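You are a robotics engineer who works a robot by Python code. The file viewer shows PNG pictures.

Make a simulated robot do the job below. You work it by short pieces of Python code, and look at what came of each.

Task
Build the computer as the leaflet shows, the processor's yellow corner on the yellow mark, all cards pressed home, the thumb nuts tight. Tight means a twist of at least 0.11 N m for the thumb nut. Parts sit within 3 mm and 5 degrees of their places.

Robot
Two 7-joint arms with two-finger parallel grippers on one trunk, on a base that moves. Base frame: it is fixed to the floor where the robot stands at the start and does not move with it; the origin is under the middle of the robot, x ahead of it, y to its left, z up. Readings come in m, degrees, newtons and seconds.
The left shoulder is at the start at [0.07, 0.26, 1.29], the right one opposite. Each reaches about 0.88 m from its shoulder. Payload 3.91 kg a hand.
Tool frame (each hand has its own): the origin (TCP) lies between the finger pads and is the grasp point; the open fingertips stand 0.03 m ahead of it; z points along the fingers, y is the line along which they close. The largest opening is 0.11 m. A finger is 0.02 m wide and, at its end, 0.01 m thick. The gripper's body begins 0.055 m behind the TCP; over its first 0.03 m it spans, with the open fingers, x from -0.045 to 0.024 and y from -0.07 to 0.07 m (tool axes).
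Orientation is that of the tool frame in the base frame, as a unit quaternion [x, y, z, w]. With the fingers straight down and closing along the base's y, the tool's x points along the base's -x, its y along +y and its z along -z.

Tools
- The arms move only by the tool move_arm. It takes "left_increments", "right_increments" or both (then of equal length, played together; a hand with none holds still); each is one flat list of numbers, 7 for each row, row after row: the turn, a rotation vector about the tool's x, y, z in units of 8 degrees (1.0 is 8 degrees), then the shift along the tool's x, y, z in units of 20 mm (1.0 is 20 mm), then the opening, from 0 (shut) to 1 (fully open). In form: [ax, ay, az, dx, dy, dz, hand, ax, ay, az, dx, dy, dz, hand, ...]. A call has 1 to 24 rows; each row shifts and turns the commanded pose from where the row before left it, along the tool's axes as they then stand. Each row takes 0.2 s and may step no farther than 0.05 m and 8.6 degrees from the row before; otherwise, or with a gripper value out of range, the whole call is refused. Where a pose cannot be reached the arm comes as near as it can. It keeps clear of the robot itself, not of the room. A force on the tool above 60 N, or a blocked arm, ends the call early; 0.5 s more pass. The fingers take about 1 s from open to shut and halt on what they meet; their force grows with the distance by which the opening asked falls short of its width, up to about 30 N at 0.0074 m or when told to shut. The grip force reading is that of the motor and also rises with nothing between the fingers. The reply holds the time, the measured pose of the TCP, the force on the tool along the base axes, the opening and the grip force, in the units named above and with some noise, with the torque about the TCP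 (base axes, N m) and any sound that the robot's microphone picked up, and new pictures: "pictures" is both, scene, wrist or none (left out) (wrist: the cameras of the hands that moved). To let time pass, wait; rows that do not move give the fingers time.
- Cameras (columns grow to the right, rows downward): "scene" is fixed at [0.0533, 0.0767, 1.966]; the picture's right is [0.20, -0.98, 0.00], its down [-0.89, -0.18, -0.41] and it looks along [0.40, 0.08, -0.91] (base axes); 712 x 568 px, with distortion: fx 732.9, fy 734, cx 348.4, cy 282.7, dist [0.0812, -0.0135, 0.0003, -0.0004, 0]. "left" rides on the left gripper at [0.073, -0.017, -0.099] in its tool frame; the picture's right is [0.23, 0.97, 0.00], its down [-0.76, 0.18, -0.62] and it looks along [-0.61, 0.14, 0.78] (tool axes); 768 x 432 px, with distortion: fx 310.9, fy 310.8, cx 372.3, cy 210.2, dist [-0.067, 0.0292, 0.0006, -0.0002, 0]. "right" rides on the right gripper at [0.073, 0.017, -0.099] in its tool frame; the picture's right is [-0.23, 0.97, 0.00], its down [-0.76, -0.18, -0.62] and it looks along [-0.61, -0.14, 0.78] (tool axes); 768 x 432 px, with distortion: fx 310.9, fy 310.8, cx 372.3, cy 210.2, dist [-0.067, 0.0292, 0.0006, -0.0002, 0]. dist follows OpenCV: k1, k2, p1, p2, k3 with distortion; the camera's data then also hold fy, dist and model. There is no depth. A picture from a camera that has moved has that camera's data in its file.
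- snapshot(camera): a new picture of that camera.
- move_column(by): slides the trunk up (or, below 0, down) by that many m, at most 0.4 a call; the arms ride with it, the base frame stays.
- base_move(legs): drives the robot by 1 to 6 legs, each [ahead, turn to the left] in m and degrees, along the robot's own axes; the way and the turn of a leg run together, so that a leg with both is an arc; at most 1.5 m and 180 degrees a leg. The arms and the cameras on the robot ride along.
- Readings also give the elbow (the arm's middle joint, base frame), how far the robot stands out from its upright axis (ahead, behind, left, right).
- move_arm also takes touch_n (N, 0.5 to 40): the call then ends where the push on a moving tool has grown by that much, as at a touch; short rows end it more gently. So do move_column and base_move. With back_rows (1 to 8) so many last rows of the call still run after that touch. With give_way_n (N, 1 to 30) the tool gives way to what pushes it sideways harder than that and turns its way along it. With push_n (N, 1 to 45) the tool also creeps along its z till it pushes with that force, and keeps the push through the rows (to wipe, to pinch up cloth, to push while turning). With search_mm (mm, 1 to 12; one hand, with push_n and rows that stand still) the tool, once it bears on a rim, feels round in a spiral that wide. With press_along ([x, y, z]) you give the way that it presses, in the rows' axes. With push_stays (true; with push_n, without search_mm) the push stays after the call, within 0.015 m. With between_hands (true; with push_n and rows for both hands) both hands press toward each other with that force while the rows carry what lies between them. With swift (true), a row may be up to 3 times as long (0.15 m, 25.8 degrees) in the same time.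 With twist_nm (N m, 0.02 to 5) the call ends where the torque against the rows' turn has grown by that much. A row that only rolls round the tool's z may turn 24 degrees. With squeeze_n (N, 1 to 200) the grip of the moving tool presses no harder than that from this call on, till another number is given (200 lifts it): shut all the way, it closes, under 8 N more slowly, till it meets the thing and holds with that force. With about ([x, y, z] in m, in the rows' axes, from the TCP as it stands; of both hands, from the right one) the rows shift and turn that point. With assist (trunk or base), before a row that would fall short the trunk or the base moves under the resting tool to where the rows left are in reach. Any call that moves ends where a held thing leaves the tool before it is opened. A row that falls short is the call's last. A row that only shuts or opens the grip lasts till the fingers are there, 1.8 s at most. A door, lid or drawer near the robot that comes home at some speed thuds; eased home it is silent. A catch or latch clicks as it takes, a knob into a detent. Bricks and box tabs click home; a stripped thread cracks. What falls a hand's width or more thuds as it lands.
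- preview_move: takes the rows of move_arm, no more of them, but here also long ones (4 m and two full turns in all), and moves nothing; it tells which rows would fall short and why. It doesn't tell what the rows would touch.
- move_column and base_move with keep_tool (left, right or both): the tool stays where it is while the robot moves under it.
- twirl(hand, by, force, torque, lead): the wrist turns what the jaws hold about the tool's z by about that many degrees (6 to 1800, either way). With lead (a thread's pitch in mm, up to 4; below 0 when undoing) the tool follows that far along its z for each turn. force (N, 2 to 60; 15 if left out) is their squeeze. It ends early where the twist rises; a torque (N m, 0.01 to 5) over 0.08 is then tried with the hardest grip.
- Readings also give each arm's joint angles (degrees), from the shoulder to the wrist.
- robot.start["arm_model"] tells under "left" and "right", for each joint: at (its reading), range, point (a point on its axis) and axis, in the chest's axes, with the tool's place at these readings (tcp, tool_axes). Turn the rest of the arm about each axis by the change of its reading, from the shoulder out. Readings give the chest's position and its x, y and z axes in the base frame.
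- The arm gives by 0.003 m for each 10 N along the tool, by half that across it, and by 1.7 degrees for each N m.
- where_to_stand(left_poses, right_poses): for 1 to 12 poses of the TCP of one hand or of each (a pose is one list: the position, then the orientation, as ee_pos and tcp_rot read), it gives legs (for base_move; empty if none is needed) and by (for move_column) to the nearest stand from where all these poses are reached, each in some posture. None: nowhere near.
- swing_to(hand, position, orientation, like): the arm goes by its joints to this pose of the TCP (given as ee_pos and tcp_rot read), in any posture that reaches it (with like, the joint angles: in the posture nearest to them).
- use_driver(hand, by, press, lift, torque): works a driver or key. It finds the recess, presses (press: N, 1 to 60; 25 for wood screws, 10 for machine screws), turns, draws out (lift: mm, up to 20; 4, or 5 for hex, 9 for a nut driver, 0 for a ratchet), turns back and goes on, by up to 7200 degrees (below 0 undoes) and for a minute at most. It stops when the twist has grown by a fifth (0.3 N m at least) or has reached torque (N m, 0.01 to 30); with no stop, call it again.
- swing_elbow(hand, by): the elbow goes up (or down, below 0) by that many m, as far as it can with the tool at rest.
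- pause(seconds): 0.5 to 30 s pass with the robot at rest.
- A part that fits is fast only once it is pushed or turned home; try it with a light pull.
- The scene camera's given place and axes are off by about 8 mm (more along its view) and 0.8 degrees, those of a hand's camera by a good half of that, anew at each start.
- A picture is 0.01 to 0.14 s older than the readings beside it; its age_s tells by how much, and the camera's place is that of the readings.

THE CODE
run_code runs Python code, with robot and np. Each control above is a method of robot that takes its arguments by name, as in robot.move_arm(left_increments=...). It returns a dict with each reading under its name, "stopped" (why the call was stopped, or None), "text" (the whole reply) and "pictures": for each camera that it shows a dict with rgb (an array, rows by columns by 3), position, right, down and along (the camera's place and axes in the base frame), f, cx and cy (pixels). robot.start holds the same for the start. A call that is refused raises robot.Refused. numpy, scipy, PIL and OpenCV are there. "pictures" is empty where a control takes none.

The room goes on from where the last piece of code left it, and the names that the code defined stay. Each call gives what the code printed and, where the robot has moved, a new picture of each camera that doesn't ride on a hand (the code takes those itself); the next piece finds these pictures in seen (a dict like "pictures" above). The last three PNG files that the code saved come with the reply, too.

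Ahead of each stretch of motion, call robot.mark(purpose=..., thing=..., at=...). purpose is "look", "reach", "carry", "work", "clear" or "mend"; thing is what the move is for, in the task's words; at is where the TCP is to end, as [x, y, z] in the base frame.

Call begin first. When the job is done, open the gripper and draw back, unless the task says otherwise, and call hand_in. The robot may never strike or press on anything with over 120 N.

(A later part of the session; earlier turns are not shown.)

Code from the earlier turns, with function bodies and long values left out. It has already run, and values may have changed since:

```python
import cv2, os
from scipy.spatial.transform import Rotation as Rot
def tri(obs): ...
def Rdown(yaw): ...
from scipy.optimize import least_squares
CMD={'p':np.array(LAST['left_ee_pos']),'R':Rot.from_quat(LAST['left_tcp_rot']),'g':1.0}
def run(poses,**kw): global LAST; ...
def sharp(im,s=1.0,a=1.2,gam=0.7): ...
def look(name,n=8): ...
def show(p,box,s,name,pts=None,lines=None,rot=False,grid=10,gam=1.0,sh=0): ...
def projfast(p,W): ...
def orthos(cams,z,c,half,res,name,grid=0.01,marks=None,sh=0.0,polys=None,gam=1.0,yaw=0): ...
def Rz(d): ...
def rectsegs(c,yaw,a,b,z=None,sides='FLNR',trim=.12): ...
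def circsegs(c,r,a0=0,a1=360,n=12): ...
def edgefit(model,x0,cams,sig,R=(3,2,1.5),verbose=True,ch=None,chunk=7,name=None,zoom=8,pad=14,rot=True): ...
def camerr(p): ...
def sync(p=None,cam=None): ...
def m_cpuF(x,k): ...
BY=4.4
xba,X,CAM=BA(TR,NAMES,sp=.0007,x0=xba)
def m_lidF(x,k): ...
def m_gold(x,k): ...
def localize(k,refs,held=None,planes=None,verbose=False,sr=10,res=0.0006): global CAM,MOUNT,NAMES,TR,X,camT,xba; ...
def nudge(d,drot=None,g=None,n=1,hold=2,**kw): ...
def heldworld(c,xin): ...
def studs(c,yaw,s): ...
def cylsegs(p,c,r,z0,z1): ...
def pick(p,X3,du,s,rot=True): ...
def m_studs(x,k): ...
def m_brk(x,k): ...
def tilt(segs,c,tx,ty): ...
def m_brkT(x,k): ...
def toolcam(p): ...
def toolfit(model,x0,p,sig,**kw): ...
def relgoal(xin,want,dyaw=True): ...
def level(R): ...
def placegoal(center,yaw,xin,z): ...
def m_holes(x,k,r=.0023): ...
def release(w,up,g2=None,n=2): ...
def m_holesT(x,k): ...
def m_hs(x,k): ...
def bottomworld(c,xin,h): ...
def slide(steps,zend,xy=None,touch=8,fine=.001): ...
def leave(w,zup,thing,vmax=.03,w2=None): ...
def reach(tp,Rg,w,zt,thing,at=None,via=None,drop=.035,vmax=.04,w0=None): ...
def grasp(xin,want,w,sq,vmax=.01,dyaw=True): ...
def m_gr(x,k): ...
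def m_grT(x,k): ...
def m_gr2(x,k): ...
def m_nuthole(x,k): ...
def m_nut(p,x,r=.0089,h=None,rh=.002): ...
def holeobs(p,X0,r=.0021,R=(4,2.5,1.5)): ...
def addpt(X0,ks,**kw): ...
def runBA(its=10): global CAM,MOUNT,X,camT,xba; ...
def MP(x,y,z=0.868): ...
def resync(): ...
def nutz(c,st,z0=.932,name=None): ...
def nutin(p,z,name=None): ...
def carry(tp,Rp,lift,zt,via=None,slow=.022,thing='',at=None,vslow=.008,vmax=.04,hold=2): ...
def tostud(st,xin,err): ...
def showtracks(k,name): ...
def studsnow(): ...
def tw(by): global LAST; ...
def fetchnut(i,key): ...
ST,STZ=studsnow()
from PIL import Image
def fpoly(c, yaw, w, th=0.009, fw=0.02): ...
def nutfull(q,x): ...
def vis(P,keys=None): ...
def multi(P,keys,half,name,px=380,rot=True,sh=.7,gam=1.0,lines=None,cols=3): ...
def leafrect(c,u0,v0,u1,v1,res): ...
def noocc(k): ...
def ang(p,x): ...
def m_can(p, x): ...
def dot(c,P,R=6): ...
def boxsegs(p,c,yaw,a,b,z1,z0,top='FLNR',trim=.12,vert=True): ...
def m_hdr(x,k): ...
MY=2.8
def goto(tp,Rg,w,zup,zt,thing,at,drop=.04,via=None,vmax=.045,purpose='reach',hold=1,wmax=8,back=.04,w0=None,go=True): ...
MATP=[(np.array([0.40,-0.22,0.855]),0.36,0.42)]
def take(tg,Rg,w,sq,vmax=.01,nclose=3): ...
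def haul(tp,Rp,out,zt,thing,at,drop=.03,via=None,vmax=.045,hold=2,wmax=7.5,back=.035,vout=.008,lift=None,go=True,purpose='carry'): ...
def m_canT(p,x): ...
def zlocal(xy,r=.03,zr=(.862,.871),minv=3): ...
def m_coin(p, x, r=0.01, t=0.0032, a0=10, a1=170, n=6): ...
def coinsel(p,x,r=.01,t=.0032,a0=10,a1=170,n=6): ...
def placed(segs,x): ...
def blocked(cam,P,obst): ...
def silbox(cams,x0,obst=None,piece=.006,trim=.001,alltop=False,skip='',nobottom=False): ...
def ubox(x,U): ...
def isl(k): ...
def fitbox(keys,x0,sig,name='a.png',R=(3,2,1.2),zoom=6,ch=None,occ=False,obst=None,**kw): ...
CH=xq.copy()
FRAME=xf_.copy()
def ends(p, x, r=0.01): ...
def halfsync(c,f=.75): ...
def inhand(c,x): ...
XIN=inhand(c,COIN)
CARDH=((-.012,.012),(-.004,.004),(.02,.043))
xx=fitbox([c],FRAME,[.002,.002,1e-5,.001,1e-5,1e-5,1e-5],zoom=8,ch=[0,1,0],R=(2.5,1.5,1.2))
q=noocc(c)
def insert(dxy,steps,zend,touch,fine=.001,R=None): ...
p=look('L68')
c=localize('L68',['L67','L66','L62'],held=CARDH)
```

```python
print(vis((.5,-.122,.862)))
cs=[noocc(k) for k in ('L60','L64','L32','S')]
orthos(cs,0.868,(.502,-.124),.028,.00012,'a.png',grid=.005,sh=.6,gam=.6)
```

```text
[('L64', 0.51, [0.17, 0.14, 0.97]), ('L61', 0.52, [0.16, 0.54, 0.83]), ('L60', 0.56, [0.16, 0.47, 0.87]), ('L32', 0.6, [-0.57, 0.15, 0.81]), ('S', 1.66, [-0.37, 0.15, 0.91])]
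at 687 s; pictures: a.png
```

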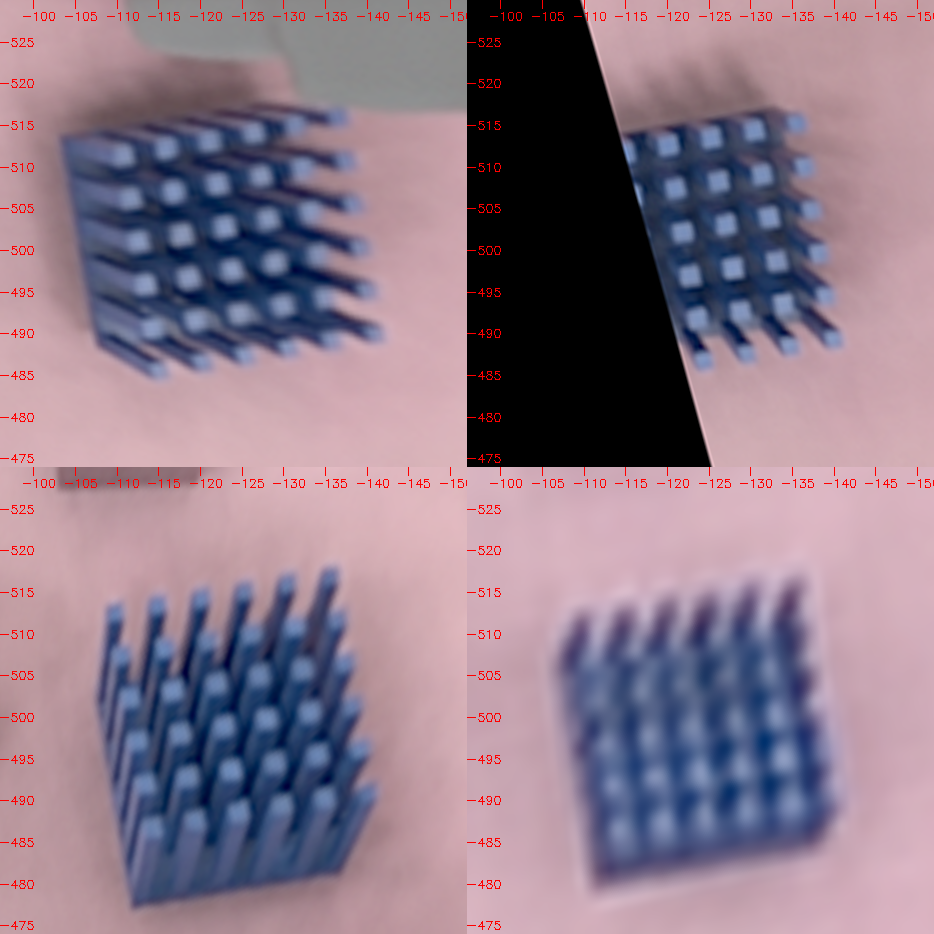

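```python
def pins(x,pitch=.0052):
    g=np.array([[i-2.5,j-2.5,0] for i in range(6) for j in range(6)])*pitch
    R=Rz(x[3]) if len(x)<6 else Rz(x[3])*Rot.from_rotvec([x[4],x[5],0],degrees=True)
    return x[:3]+R.apply(g)
def pinfit(cams,x0,sig,name=None,sel=None,R=3):
    x=np.array(x0,float); x0=x.copy()
    for it in range(2):
        O=[]
        for k,c_ in enumerate(cams):
            f=c_['rgb'].astype(np.float32); g=cv2.GaussianBlur(f[...,2]-.6*f[...,0],(0,0),.9); g=g-cv2.GaussianBlur(g,(0,0),3)
            for i,u in enumerate(projfast(c_,pins(x))):
                if sel is not None and not sel(i//6,i%6): continue
                j0,i0=u.round().astype(int)
                if min(j0,i0)<6 or j0>g.shape[1]-7 or i0>g.shape[0]-7: continue
                s=g[i0-R:i0+R+1,j0-R:j0+R+1]; a,b=np.unravel_index(s.argmax(),s.shape)
                if a in (0,2*R) or b in (0,2*R) or s.max()<3: continue
                a+=i0-R; b+=j0-R; dx=.5*(g[a,b-1]-g[a,b+1])/(g[a,b-1]-2*g[a,b]+g[a,b+1]); dy=.5*(g[a-1,b]-g[a+1,b])/(g[a-1,b]-2*g[a,b]+g[a+1,b])
                O.append((k,i,np.array([b+dx,a+dy])))
        def res(x):
            P_=pins(x); U_=[projfast(c_,P_) for c_ in cams]; return np.r_[np.concatenate([U_[k][i]-u for k,i,u in O])/.4,(x-x0)/sig]
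        s=least_squares(res,x,loss='soft_l1',x_scale=sig); x=s.x
    print('pins',x.round(5),len(O),'med px',np.median(np.abs(res(x)[:-len(x)]))*.4)
    if name:
        ims=[]
        for c_ in cams:
            u=projfast(c_,pins(x)); lo=u.min(0)-14; hi=u.max(0)+14; ims.append(show(c_,(lo[0],lo[1],hi[0],hi[1]),6,None,pts=u,rot=True,grid=0,gam=.7))
        H=max(i.shape[0] for i in ims); Image.fromarray(np.hstack([np.pad(i,((0,H-i.shape[0]),(0,4),(0,0))) for i in ims])).save(name)
    return x
SINK=pinfit([noocc(k) for k in ('L60','L61','L64','L32')],[.5011,-.1245,.8695,9.5],np.array([.002,.002,.002,2]),'b.png')
xs_=fitbox(['L60','L32'],np.r_[SINK[:2],.858,SINK[3],.028,.028,.8545],[1e-5,1e-5,1e-5,1e-3,1e-5,1e-5,.002],zoom=5,name='c.png',skip='RF')
```

```text
pins [ 0.5008 -0.1247  0.8696  9.4881] 132 med px 0.4652566667445086
fit [ 0.5008 -0.1247  0.858   9.4881  0.028   0.028   0.8548] sd [0.     0.     0.     0.001  0.     0.     0.0001] n 28 med px 0.23
at 687 s; pictures: c.png
```

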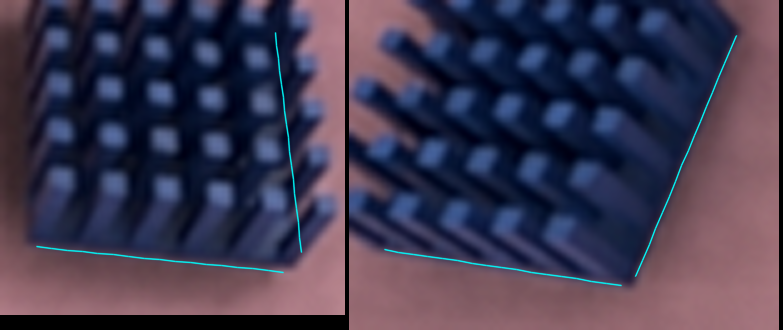

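```python
CMD['p'][2]=.9075
leave(.014,.935,'coin cell')
gz=SINK[2]+.0205
r=goto(np.r_[SINK[:2],gz+.016],Rdown(-90+SINK[3]),.040,0,.965,'chipset heat sink',[SINK[0],SINK[1],gz],hold=2)
p=look('L69'); camerr(p); c=localize('L69',['L60','L61','L64','L55','L32','S'],planes=MATP)
x=pinfit([noocc(c)],SINK,np.array([.002,.002,1e-5,1]),'a.png',R=4); print(x-SINK,x[:3]-c['tcp'])
```

```text
t 689.6 pos [0.4151 0.459  0.9361] err mm [ 2.  -1.2  1.1] rot err [ 0.17 -0.32  0.22] F [0.1, -1.2, 0.3] T [-0.02, 0.01, -0.02] w 0.014 gf 0.1
   q [97.9, 78.6, -122.3, 82.1, -65.5, 4.6, 8.0] chest z 1.2974 stopped: None
   | left joints allow a turn about the tool's z of: [180.0, -160.0]
20 rows: every row is in reach
t 693.9 pos [ 0.5056 -0.1273  0.9083] err mm [ 4.8 -2.6  2.2] rot err [-0.15 -0.17  0.33] F [-0.9, 0.0, -0.4] T [0.02, 0.01, 0.05] w 0.0403 gf 0.1
   q [87.9, 7.9, -112.9, 97.1, -67.1, -5.0, 97.7] chest z 1.2929 stopped: None
   | left joints allow a turn about the tool's z of: [280.0, -80.0]
cam-derived tcp err mm [ 4.06 -2.14  1.16] rot [-0.02 -0.15  0.28]
L69 31 tracks; tcp [ 0.5051 -0.1272  0.9069] err to cmd [ 4.28 -2.45  0.78] [-0.03 -0.14  0.23] mount [ 3.3   0.03 -3.73]
pins [ 0.5015 -0.1248  0.8696  9.6323] 35 med px 0.10893291090457069
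[ 0.0006 -0.0001 -0.      0.1442] [-0.0036  0.0024 -0.0373]
at 694 s; pictures: scene, a.png
```

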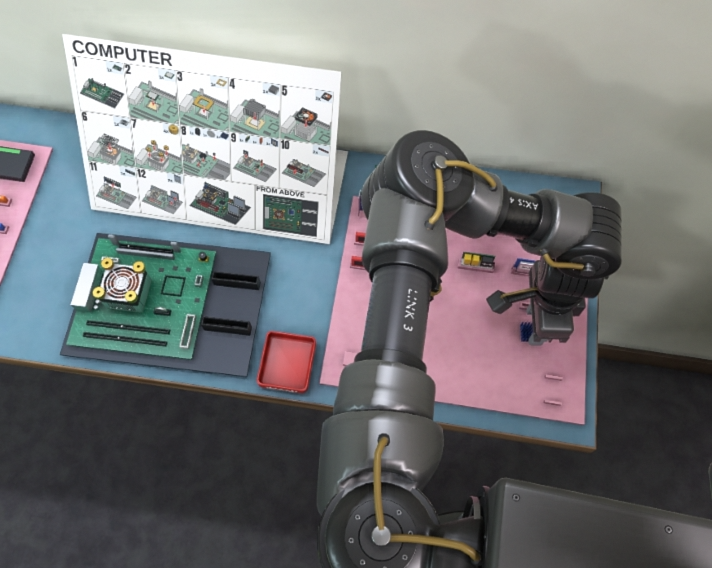

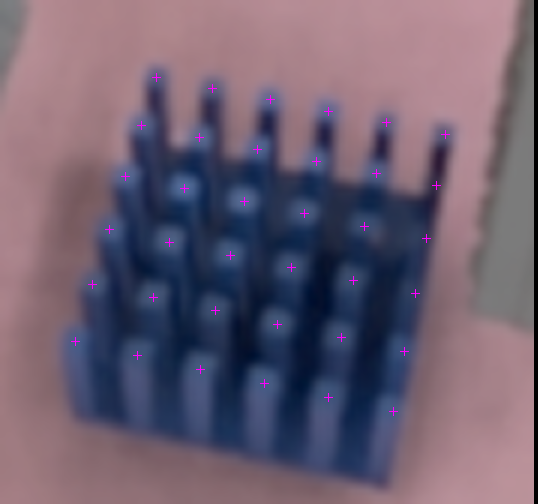

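```python
halfsync(c,.9); SK=x.copy()
r=take(np.r_[SK[:2],SK[2]+.0207],Rdown(-90+SK[3]),.037,22)
p=look('L70'); c=localize('L70',['L69','L60','L61'],planes=MATP,held=((-.016,.016),(-.016,.016),(.018,.038)))
x=pinfit([noocc(c)],SK,np.array([.002,.002,1e-5,1]),'a.png',R=3,sel=lambda i,j:0<i<5); XIN=inhand(c,x); print(XIN)
```

```text
shift [ 3.85 -2.2   0.7 ]
7 rows: every row is in reach
t 696.3 pos [ 0.5003 -0.1252  0.891 ] err mm [-1.2 -0.4  0.7] rot err [-0.15 -0.18  0.18] F [-0.1, -0.2, 0.1] T [0.0, 0.0, 0.01] w 0.0272 gf 19.9
   q [87.2, 7.7, -114.8, 97.2, -65.3, -5.9, 97.9] chest z 1.2886 stopped: None
   | left joints allow a turn about the tool's z of: [280.0, -80.0]
L70 25 tracks; tcp [ 0.5003 -0.1244  0.8899] err to cmd [-1.12  0.44 -0.41] [ 0.1  -0.22  0.09] mount [ 3.3   0.04 -3.81]
pins [ 0.5005 -0.125   0.8696  9.5829] 24 med px 0.15549685594368157
[-0.     -0.0006 -0.0203 -0.1404]
at 696 s; pictures: scene, a.png
```

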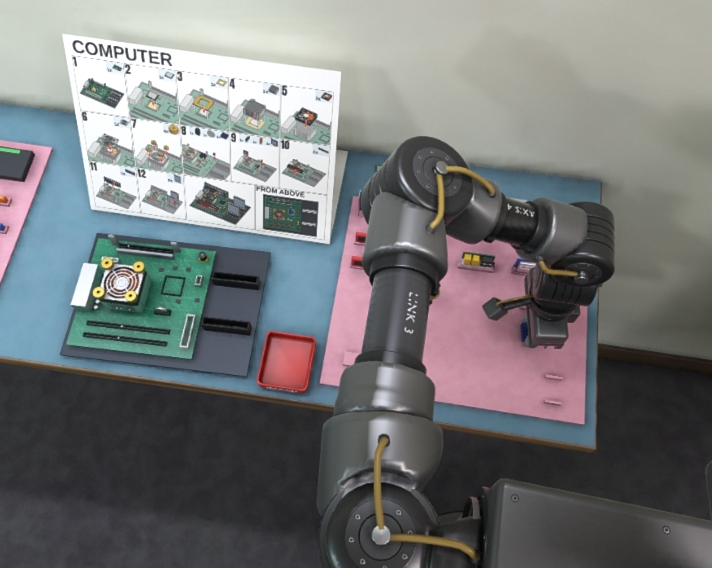

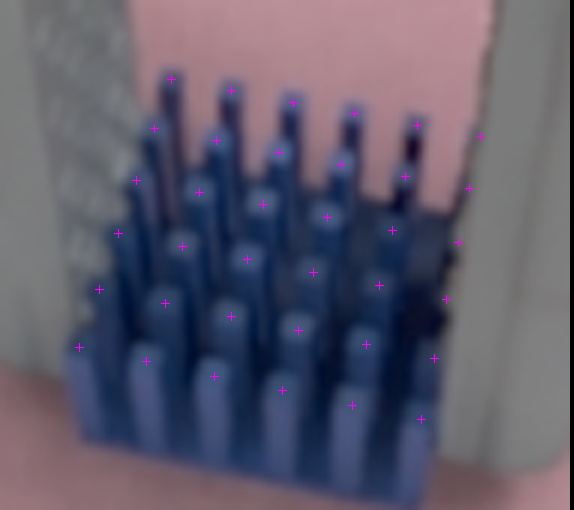

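```python
XIN[3]=0
tp,Rp=placegoal(FRAME,BY,XIN,.868+.015-XIN[2]+.0085); print(tp)
r=haul(tp,Rp,.004,.96,'chipset heat sink',[tp[0],tp[1],.9033])
p=look('L71'); camerr(p); Image.fromarray(p['rgb']).save('a.png')
SH=((-.016,.016),(-.016,.016),(.018,.038))
c=localize('L71',['L62','L63','L66','L67','L59','L57','L42'],held=SH); print(heldworld(c,XIN),FRAME)
qt=toolcam(p); pinfit([qt],XIN,np.array([.002,.002,1e-5,1]),None,R=3,sel=lambda i,j:0<i<5 and j<4)
q=noocc(c); multi(FRAME[:3]+[0,0,.006],[q],.03,'b.png',px=800,cols=1,gam=.7,lines=rectsegs(FRAME[:3],BY,.034,.034,trim=0))
```

```text
[0.4613 0.4584 0.9118]
23 rows: every row is in reach
t 701.0 pos [0.4608 0.4573 0.9107] err mm [-0.5 -1.1 -1.1] rot err [-0.24 -0.09  0.22] F [1.4, 1.2, 0.0] T [0.0, 0.01, 0.03] w 0.0272 gf 20.0
   q [93.9, 69.3, -125.4, 71.5, -59.9, 11.3, 8.6] chest z 1.2924 stopped: None
   | left joints allow a turn about the tool's z of: [180.0, -170.0]
cam-derived tcp err mm [-0.79  0.28 -1.32] rot [-0.2  -0.04  0.06]
L71 19 tracks; tcp [0.4606 0.4578 0.9102] err to cmd [-0.68 -0.58 -1.56] [-0.21 -0.05  0.14] mount [ 3.25  0.04 -3.95]
(array([0.4606, 0.4571, 0.8899]), np.float64(4.538466384006721)) [0.4613 0.4578 0.8697 4.5252 0.0343 0.0342 0.8686]
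pins [ 0.0001 -0.0009 -0.0203  0.1067] 16 med px 0.1200276148634174
at 701 s; pictures: scene, a.png, b.png
```

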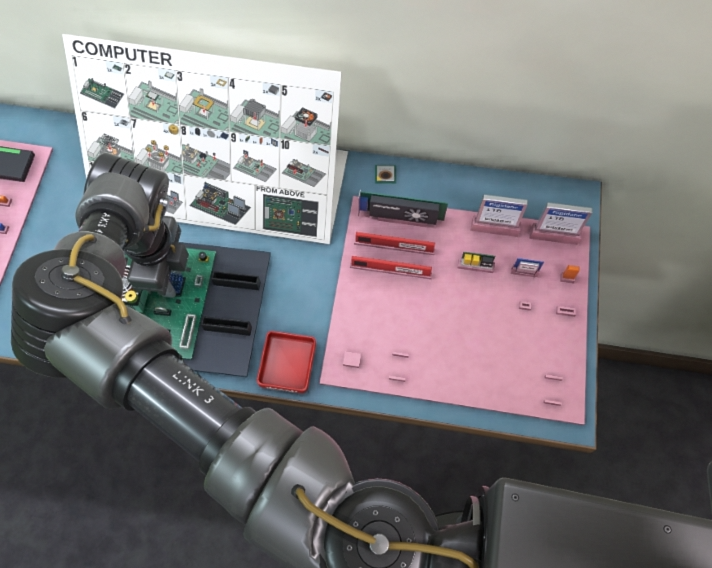

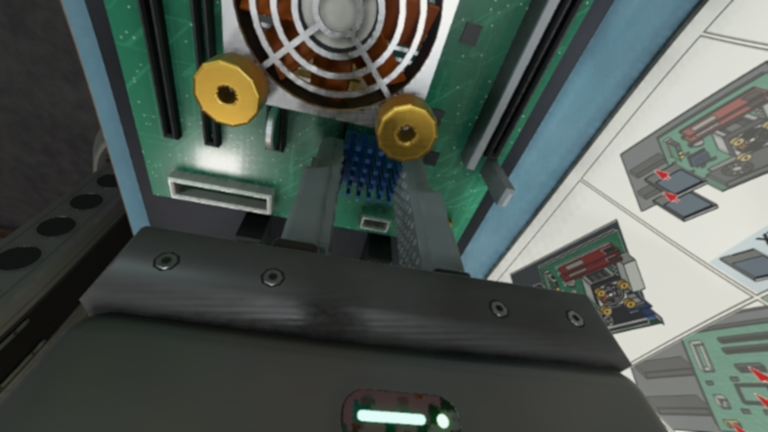

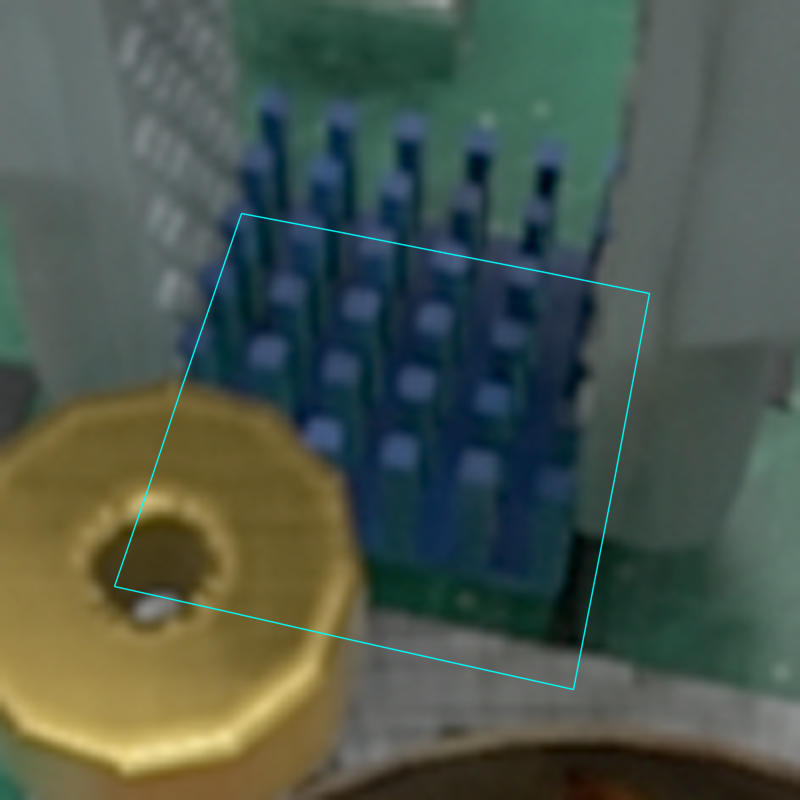

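```python
sync(p,cam=c)
r=insert([.0004,.0012],[.0012,.0015,.0015,.0012],.892,15,R=Rdown(-90+BY))
p=look('L72'); c=localize('L72',['L71','L66','L62','L63'],held=SH); print(heldworld(c,XIN),FRAME)
qt=toolcam(p); pinfit([qt],XIN,np.array([.002,.002,1e-5,1]),None,R=3,sel=lambda i,j:0<i<5 and j<4)
q=noocc(c); multi(FRAME[:3]+[0,0,.006],[q],.03,'b.png',px=800,cols=1,gam=.6)
```

```text
sync shift mm [-0.68 -0.58 -1.56] [-0.21 -0.05  0.14]
16 rows
t 703.5 pos [0.4605 0.4589 0.9043] err mm [-0.5 -0.1 11.5] rot err [-0.08 -0.08 -0.43] F [-0.3, -3.1, 2.6] T [-0.06, 0.03, 0.08] w 0.0272 gf 20.4
   q [91.0, 69.1, -122.6, 70.1, -59.9, 10.8, 7.1] chest z 1.2916 stopped: stopped in row 10 (left hand): the force on the tool changed by as much as was asked; the commanded pose now lies on the row's line, as far along as the tool got
   | left joints allow a turn about the tool's z of: [180.0, -170.0]
   | heard: snap
   | stopped in row 10 (left hand): the force on the tool changed by as much as was asked; the commanded pose now lies on the row's line, as far along as the tool got
L72 44 tracks; tcp [0.4611 0.4593 0.904 ] err to cmd [ 0.13  0.31 -0.35] [-0.08  0.08 -0.37] mount [ 3.23  0.03 -3.83]
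(array([0.4611, 0.4587, 0.8837]), np.float64(4.026789476621721)) [0.4613 0.4578 0.8697 4.5252 0.0343 0.0342 0.8686]
pins [ 0.0001 -0.0009 -0.0203 -0.0205] 16 med px 0.14089815665853678
at 704 s; pictures: scene, b.png
```

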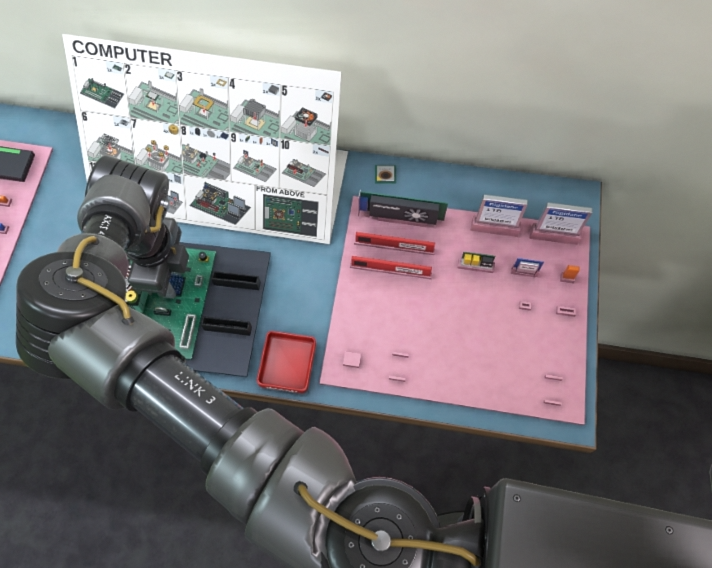

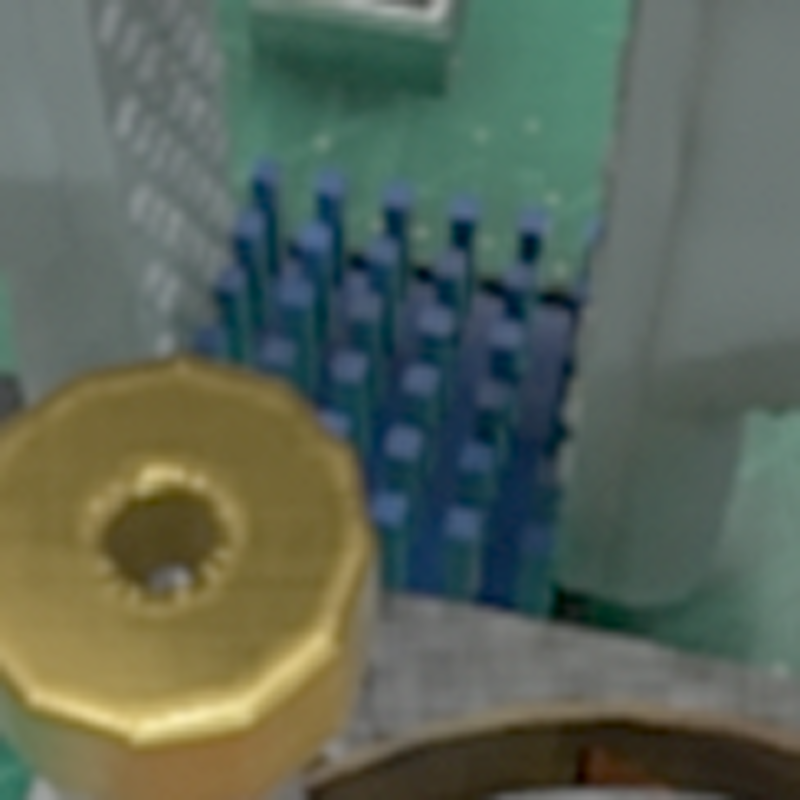

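```python
print(vis((.605,-.025,.88))); print(vis((.39,.411,.873)))
multi((.605,-.025,.872),['L43','L48','L60','L55','L37','L32'],.04,'a.png',px=420,gam=.8)
multi((.39,.411,.872),['L62','L71','L66','L57','L3','L42'],.04,'b.png',px=420,gam=.8)
```

```text
[('L61', 0.45, [-0.56, -0.08, 0.82]), ('L44', 0.54, [-0.73, 0.1, 0.67]), ('L70', 0.57, [-0.76, -0.15, 0.63]), ('L43', 0.58, [-0.67, 0.12, 0.74]), ('L69', 0.6, [-0.7, -0.16, 0.7]), ('L23', 0.77, [-0.66, 0.4, 0.64]), ('L28', 0.82, [-0.84, 0.04, 0.54]), ('L1', 1.54, [-0.3, 0.4, 0.86]), ('S', 1.68, [-0.45, 0.07, 0.89]), ('L0', 1.91, [-0.3, 0.66, 0.69])]
[('L72', 0.61, [0.26, 0.65, 0.71]), ('L63', 0.62, [0.54, 0.45, 0.71]), ('L71', 0.62, [0.25, 0.63, 0.73]), ('L62', 0.63, [0.52, 0.44, 0.73]), ('L42', 0.75, [0.41, 0.45, 0.79]), ('L58', 0.82, [0.19, 0.64, 0.74]), ('L57', 0.83, [0.18, 0.63, 0.76]), ('L3', 1.14, [-0.14, 0.08, 0.99]), ('S', 1.64, [-0.29, -0.29, 0.91])]
Traceback (most recent call last):
  File "code146", line 2, in <module>
    multi((.605,-.025,.872),['L43','L48','L60','L55','L37','L32'],.04,'a.png',px=420,gam=.8)
    ~~~~~^^^^^^^^^^^^^^^^^^^^^^^^^^^^^^^^^^^^^^^^^^^^^^^^^^^^^^^^^^^^^^^^^^^^^^^^^^^^^^^^^^^
  File "code116", line 16, in multi
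    im=show(c,(u[0]-h,u[1]-h,u[0]+h,u[1]+h),s,None,rot=rot and c['cam']!='scene',grid=0,sh=sh,gam=gam,lines=ls)
  File "code27", line 10, in show
    c=cv2.resize(im[y0:y1,x0:x1],None,fx=s,fy=s,interpolation=cv2.INTER_CUBIC)
cv2.error: OpenCV(4.12.0) /io/opencv/modules/imgproc/src/resize.cpp:4208: error: (-215:Assertion failed) !ssize.empty() in function 'resize'
at 704 s; pictures: none, as the robot has not moved
```

```python
multi((.605,-.025,.872),['L43','L61','L70','L55','L23','L28'],.04,'a.png',px=420,gam=.8)
multi((.39,.411,.872),['L62','L71','L66','L57','L3','L42'],.04,'b.png',px=420,gam=.8)
```

```text
at 704 s; pictures: a.png, b.png
```

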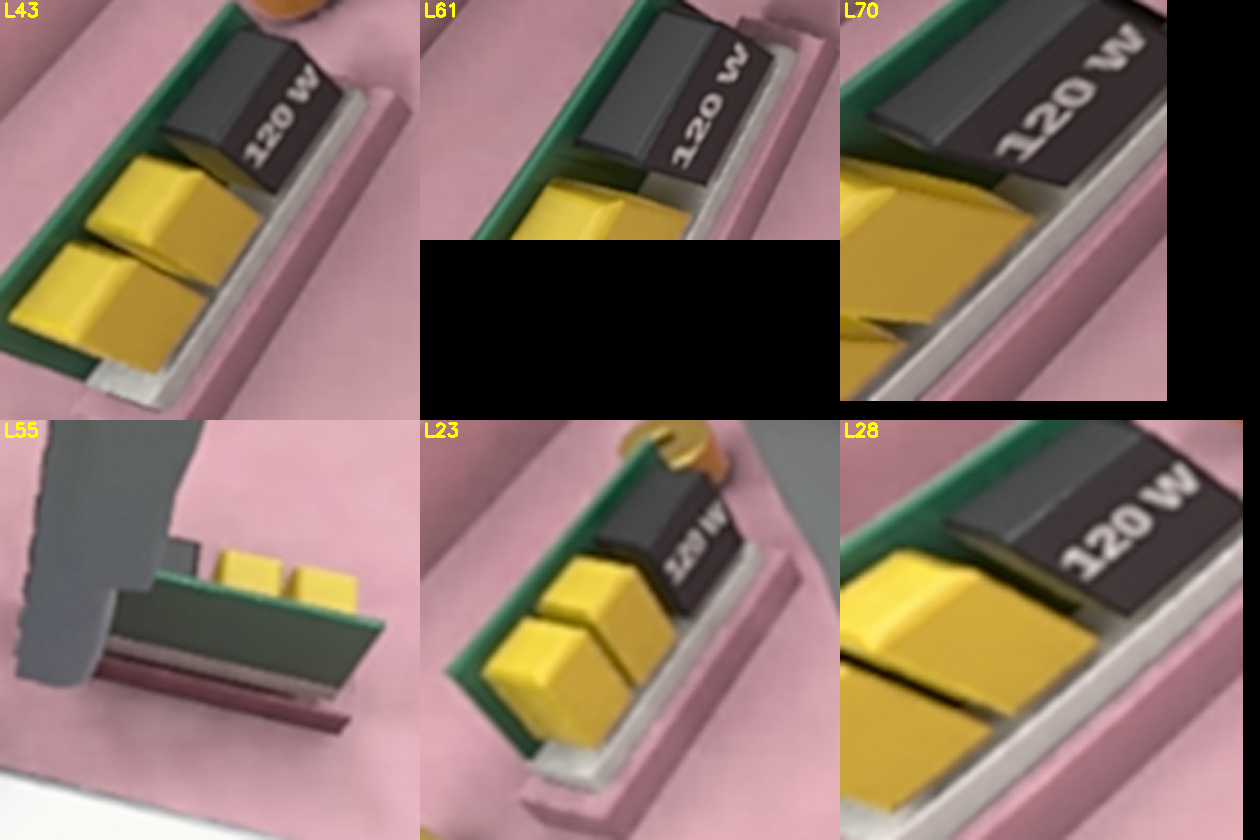

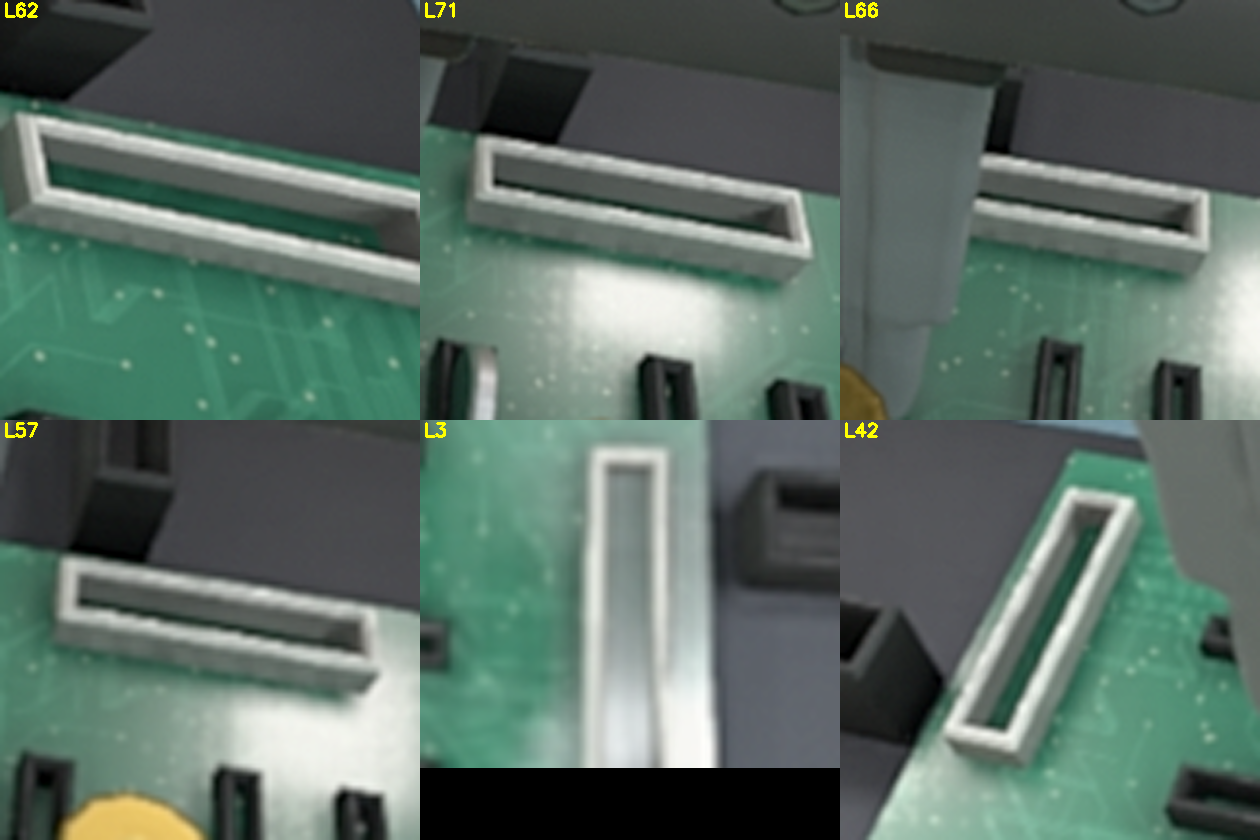

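```python
MM={}
def multi(P,keys,half,name,px=420,rot=True,sh=.7,gam=1.0,lines=None,cols=3,pts=None):
    ims=[]; MM[name]=[]
    for n_,k in enumerate(keys):
        c=CAM[k] if isinstance(k,str) else k; u=projfast(c,np.array([P],float))[0]; h=half*c['f']/np.linalg.norm(np.array(P)-c['position'])
        s=px/(2*h)*(-1 if rot and c['cam']!='scene' else 1); A=np.array([[s,0,px/2-s*u[0]],[0,s,px/2-s*u[1]]])
        o=cv2.warpAffine(sharp(c['rgb'],1.0,sh,gam),A,(px,px),flags=cv2.INTER_CUBIC)
        L_=lines(c) if callable(lines) else (lines or [])
        for a,b,*_ in L_: cv2.polylines(o,[np.round((projfast(c,np.linspace(a,b,7))*s+A[:,2])*16).astype(np.int32)],False,(0,255,255),1,cv2.LINE_AA,4)
        for q_ in (pts if pts is not None else []): cv2.drawMarker(o,tuple(int(v) for v in np.round(projfast(c,np.array([q_]))[0]*s+A[:,2])),(255,0,255),0,9,1)
        cv2.putText(o,k if isinstance(k,str) else '',(4,16),0,.6,(255,255,0),2); ims.append(o); MM[name].append((c,s,A[:,2],px,cols))
    cols=min(cols,len(ims))
    while len(ims)%cols: ims.append(np.zeros((px,px,3),np.uint8))
    Image.fromarray(np.vstack([np.hstack(ims[i:i+cols]) for i in range(0,len(ims),cols)])).save(name)
def mtri(name,*xy):
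    px,cols=MM[name][0][3:]; obs=[]
    for x_,y_ in xy:
        c,s,t,_,_=MM[name][int(y_//px)*cols+int(x_//px)]; obs.append((c,(np.array([x_%px,y_%px])-t)/s))
    Xx,e=tri(obs); print(Xx.round(4),[v.tolist() for v in e]); return Xx
multi((.605,-.025,.872),['L43','L61','L70','L55','L23','L28'],.045,'a.png',gam=.8)
VS=fitbox(['L62','L63','L71','L72','L57','L3','L42'],[.390,.411,.876,BY,.058,.0155,.8683],[.002,.002,.002,.5,.003,.002,.001],zoom=2.2,ch=[1,0,0],name='b.png',R=(3,2,1.2))
```

```text
fit [0.3901 0.4103 0.8758 4.3734 0.0576 0.0132 0.867 ] sd [0.0001 0.0001 0.0001 0.0477 0.0001 0.0001 0.0001] n 223 med px 0.12
at 704 s; pictures: a.png, b.png
```

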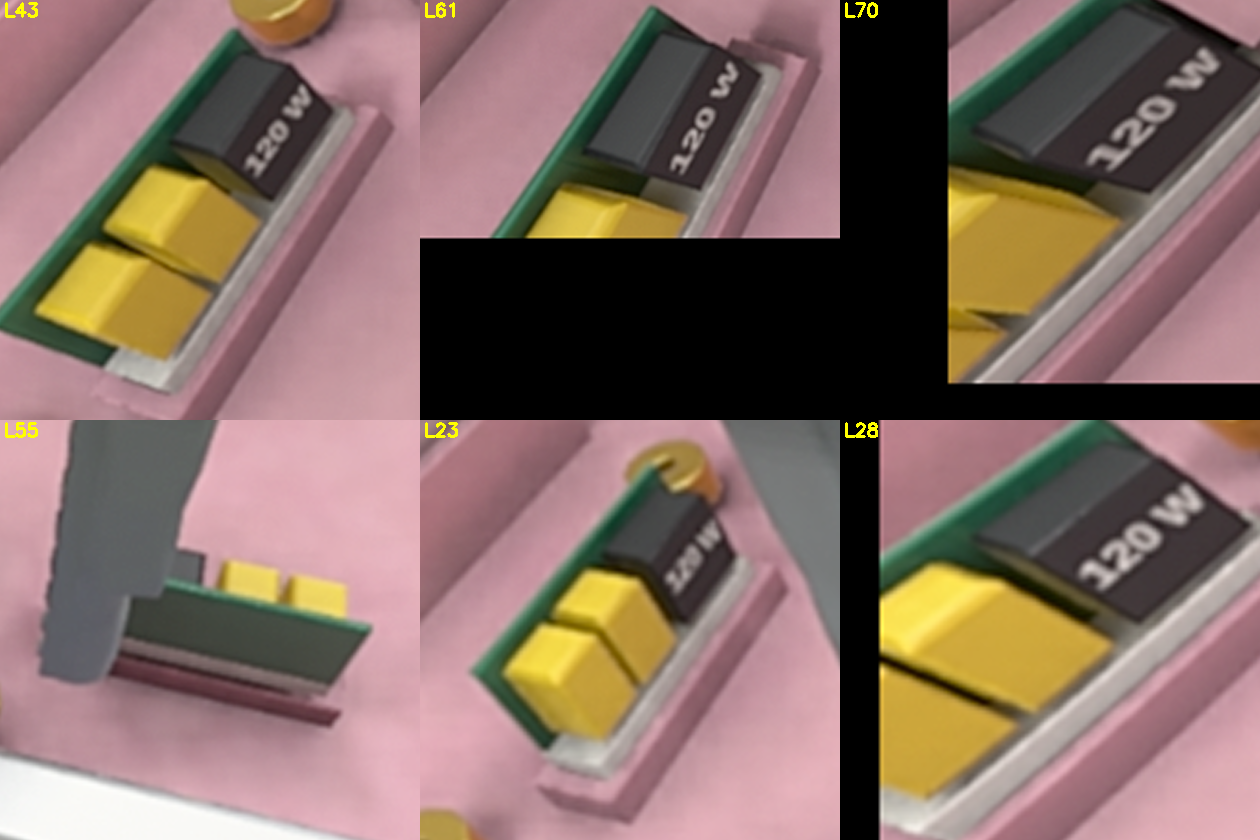

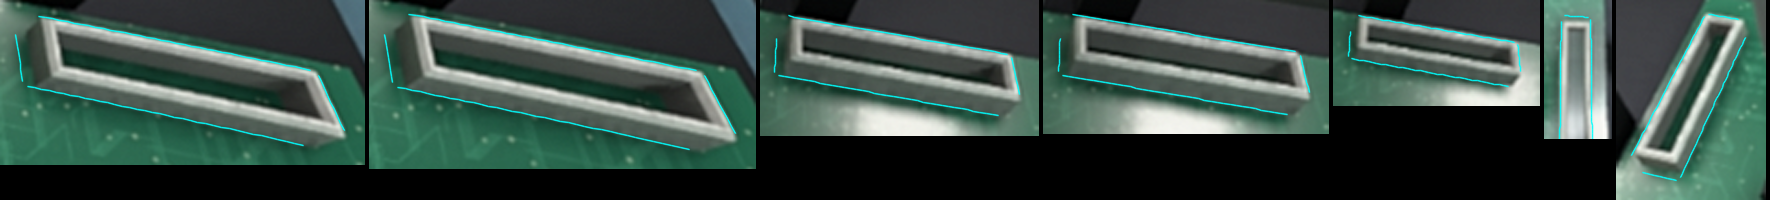

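```python
A1=mtri('a.png',(233,30),(652,7),(652,463))          # pcb top, right end, far face
A2=mtri('a.png',(372,626),(470,672),(-0+1,318))  # pcb top left end
A3=mtri('a.png',(348,583),(551,645),(92,291))  # yellow top near left
A4=mtri('a.png',(290,64),(709,37),(700,497),(1160,457))  # black top near right
A5=mtri('a.png',(166,383),(597,765))  # plug top near left
A6=mtri('a.png',(352,110),(781,68),(750,559))  # plug top near right
VS=fitbox(['L62','L63','L71','L72','L57','L3','L42'],[.389,.4105,.876,BY,.056,.0135,.8683],[.002,.002,.002,.5,.003,.002,.001],zoom=2.2,ch=[1,0,0],name='b.png',R=(2,1.5,1.2),alltop=True,nobottom=True)
orthos([noocc(k) for k in ('L62','L71','L3','L42')],VS[2],VS[:2],(.035,.014),.0001,'c.png',grid=.005,marks=[VS[:2]],polys=[[s[0] for s in rectsegs(VS[:3],VS[3],VS[4],VS[5],trim=0)]])
```

```text
[ 0.6089 -0.0503  0.8908] [[-0.2, 0.7], [-0.3, -0.6], [0.3, -0.2]]
[0.6066 0.0009 0.8906] [[0.8, -0.0], [-1.2, 0.3], [3.2, -1.8]]
[ 0.5976 -0.0059  0.8906] [[3.8, 2.1], [1.4, -1.8], [3.7, -1.8]]
[ 0.6004 -0.0496  0.8851] [[1.3, 0.8], [-1.2, -1.6], [0.4, 0.2], [-1.3, 0.1]]
[0.5965 0.0001 0.8659] [[0.9, 0.1], [-0.5, -0.2]]
[ 0.5974 -0.0514  0.8667] [[0.2, 0.2], [0.6, -0.2], [-0.5, -0.1]]
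fit [0.3888 0.4102 0.875  4.3853 0.0563 0.0142 0.8683] sd [0.0001 0.0001 0.0001 0.0518 0.0001 0.     0.001 ] n 228 med px 0.16
at 704 s; pictures: b.png, c.png
```

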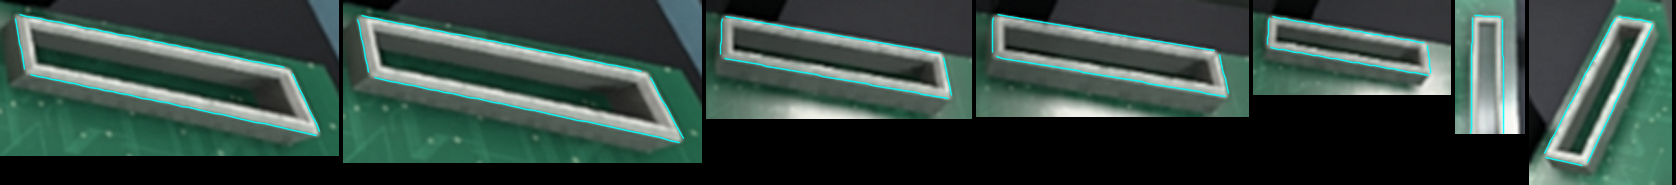

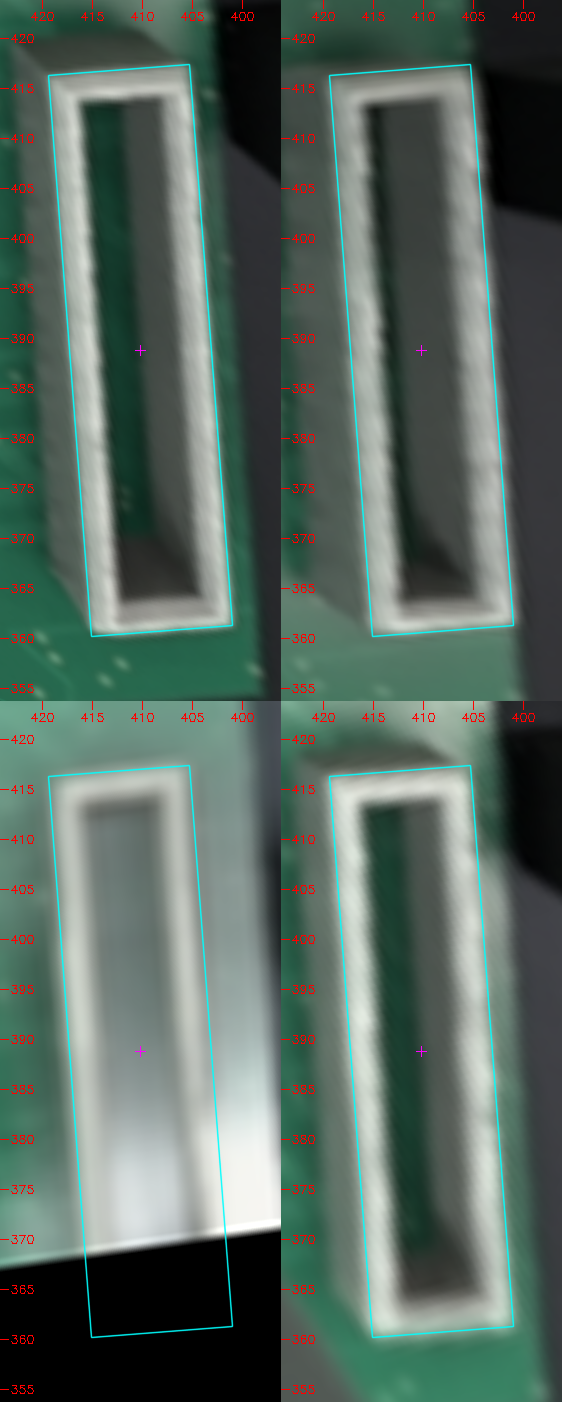

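```python
def m_vrm(x,k):
    # x: cx,cy,ztop,yaw, xf,L,xn,hp,zb,xb ; centre = middle between pcb far face and plug near face
    xf,L,hp,zb,xb=x[4:9]; S=[]; near=k!='far'
    y=L/2
    S+=[((xf,-y+.002,0),(xf,y-.002,0))] if near else [((xf-.0016,-.0,0),(xf-.0016,y-.002,0)),((xf,y,-.002),(xf,y,-hp+.002)),((xf,-.005,-hp),(xf,y-.002,-hp))]
    if near:
        S+=[((xf,-y,-.001),(xf-.001,-y,-.001))][:0]
        S+=[((-xf,-y+.002,-hp),(-xf,y-.002,-hp)),((-xf+.001,y,-hp),(xf-.002,y,-hp)),((xf,y,-.002),(xf,y,-hp+.003))]
        S+=[((-xb,-y+.003,-zb),(-xb,-.006,-zb)),((-xb,-y+.003,-hp+.002),(-xb,-.006,-hp+.002))][:1]
    return placed([(np.array(a),np.array(b)) for a,b in S],x[:4])
ks=['L43','L23','L55','L44','L28']; cs=[noocc(k) for k in ks]; kind=['n','n','far','n','n']
xv=edgefit(lambda x,k:m_vrm(x,kind[k]),[.6025,-.0252,.8907,MY,.0052,.051,.0243,.0055,.0035],cs,[.002,.002,.002,.5,.001,.002,.002,.002,.002],R=(2.5,1.5,1.2),name='a.png',zoom=3,pad=10)
xvh=fitbox(['L43','L23','L55','L44','L61'],[.6025,-.0252,.8615,MY,.016,.058,.855],[.002,.002,.002,.5,.002,.002,.001],zoom=3,name='b.png',R=(3,2,1.2),alltop=True,obst=[((.6025,-.0252),MY,.010,.051,.862,.891)])
```

```text
fit [ 0.6027 -0.0245  0.8899  2.5574  0.006   0.0513  0.0219  0.0027  0.0061] sd [0.0001 0.0009 0.     0.0798 0.0001 0.0018 0.0001 0.0002 0.0003] n 178 med px 0.19
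fit [ 0.6029 -0.0255  0.8598  2.668   0.0145  0.0594  0.852 ] sd [0.     0.     0.0001 0.0599 0.0001 0.0001 0.0001] n 151 med px 0.19
at 704 s; pictures: a.png, b.png
```

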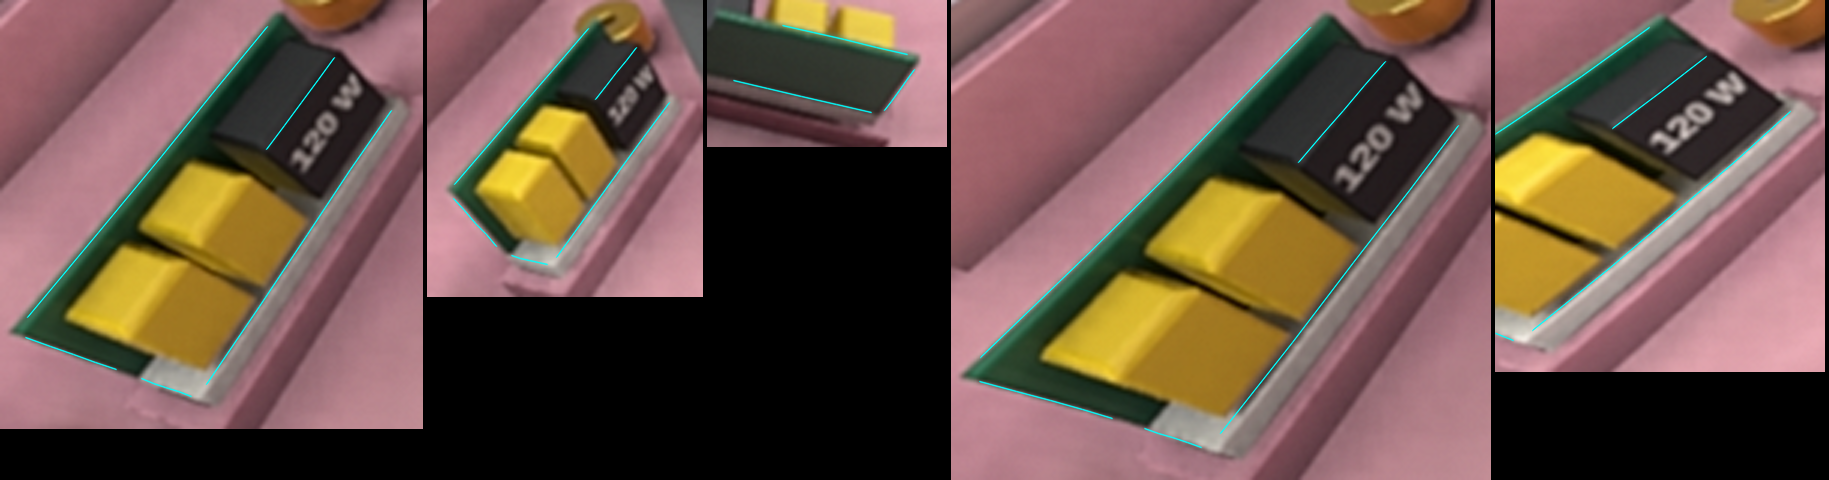

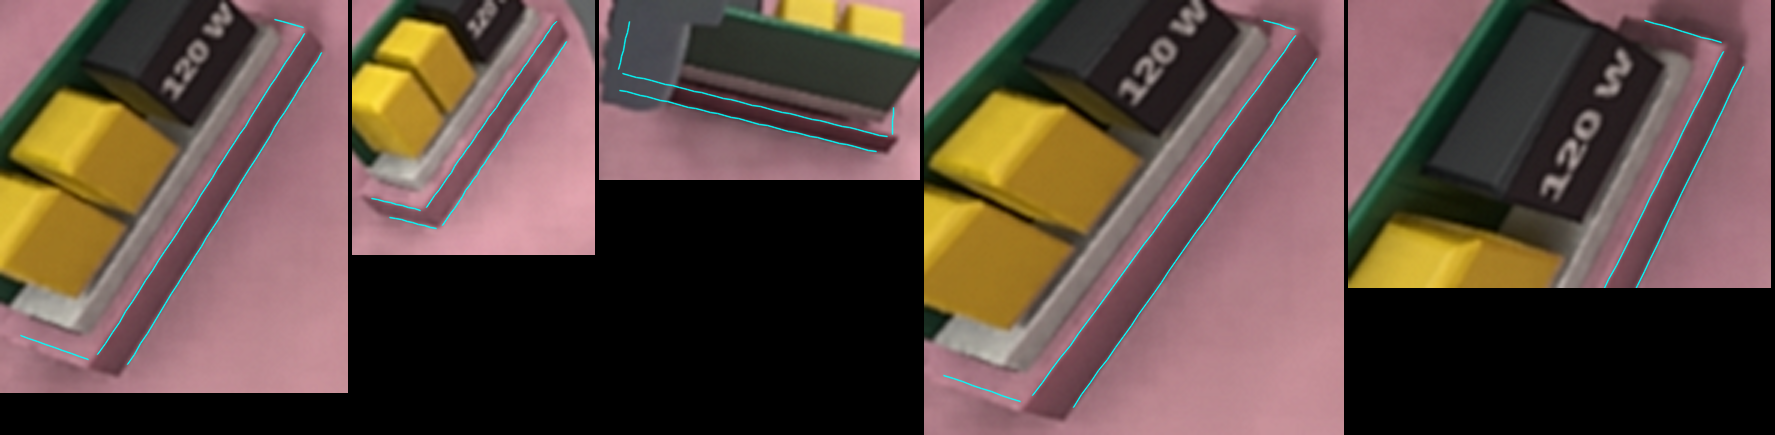

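```python
def leave2(w,zup,thing,vmax=.03,f=.8):
    r=leave(w,zup,thing,vmax); e=np.array(r['left_ee_pos'])-CMD['p']; CMD['p']=CMD['p']+f*e*np.array([1,1,.5]); return r
VRM=np.array([.6029,-.0254,.890,2.7])
CMD['p'][2]=.9035
leave2(.038,.935,'chipset heat sink')
gz=.905
r=goto(np.r_[VRM[:2],gz+.021],Rdown(-90+VRM[3]),.026,0,.97,'120 W card',[VRM[0],VRM[1],gz],hold=2,drop=.03)
p=look('L73'); camerr(p); c=localize('L73',['L60','L61','L69','L55','L43','L48','S'],planes=MATP)
def boxl(c_,yaw,a,b,z1,z0=None):
    o=rectsegs(np.r_[c_[:2],z1],yaw,a,b,trim=0)
    if z0 is not None: o+=rectsegs(np.r_[c_[:2],z0],yaw,a,b,trim=0)+[(s[0],np.r_[s[0][:2],z0]) for s in o]
    return o
multi(VRM[:3]-[0,0,.015],[c],.04,'a.png',px=900,lines=rectsegs(VRM[:3],VRM[3],.011,.051,trim=0)+rectsegs(xvh[:3],xvh[3],xvh[4],xvh[5],trim=0,sides='FLN')+rectsegs(VRM[:3]-[0,0,.0235],VRM[3],.011,.051,trim=0,sides='L'))
```

```text
t 705.1 pos [0.4609 0.4611 0.935 ] err mm [-0.1  2.1  0. ] rot err [-0.08 -0.08 -0.43] F [0.9, 0.5, 0.0] T [-0.02, 0.01, 0.0] w 0.0377 gf 0.1
   q [95.8, 71.0, -121.6, 72.1, -65.5, 9.7, 6.0] chest z 1.2916 stopped: None
   | left joints allow a turn about the tool's z of: [180.0, -170.0]
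18 rows: every row is in reach
t 708.9 pos [ 0.6035 -0.0244  0.9271] err mm [0.6 1.  1.1] rot err [-0.16 -0.   -0.27] F [0.5, 0.7, 0.5] T [-0.04, -0.01, 0.02] w 0.0258 gf 0.1
   q [89.9, 17.5, -112.5, 81.1, -67.6, 3.4, 66.1] chest z 1.2917 stopped: None
   | left joints allow a turn about the tool's z of: [250.0, -110.0]
cam-derived tcp err mm [-0.16  0.72  1.06] rot [-0.04 -0.03 -0.26]
L73 22 tracks; tcp [ 0.6021 -0.0245  0.9268] err to cmd [-0.82  0.86  0.83] [-0.03 -0.01 -0.27] mount [ 3.22  0.03 -3.95]
at 709 s; pictures: scene, a.png
```

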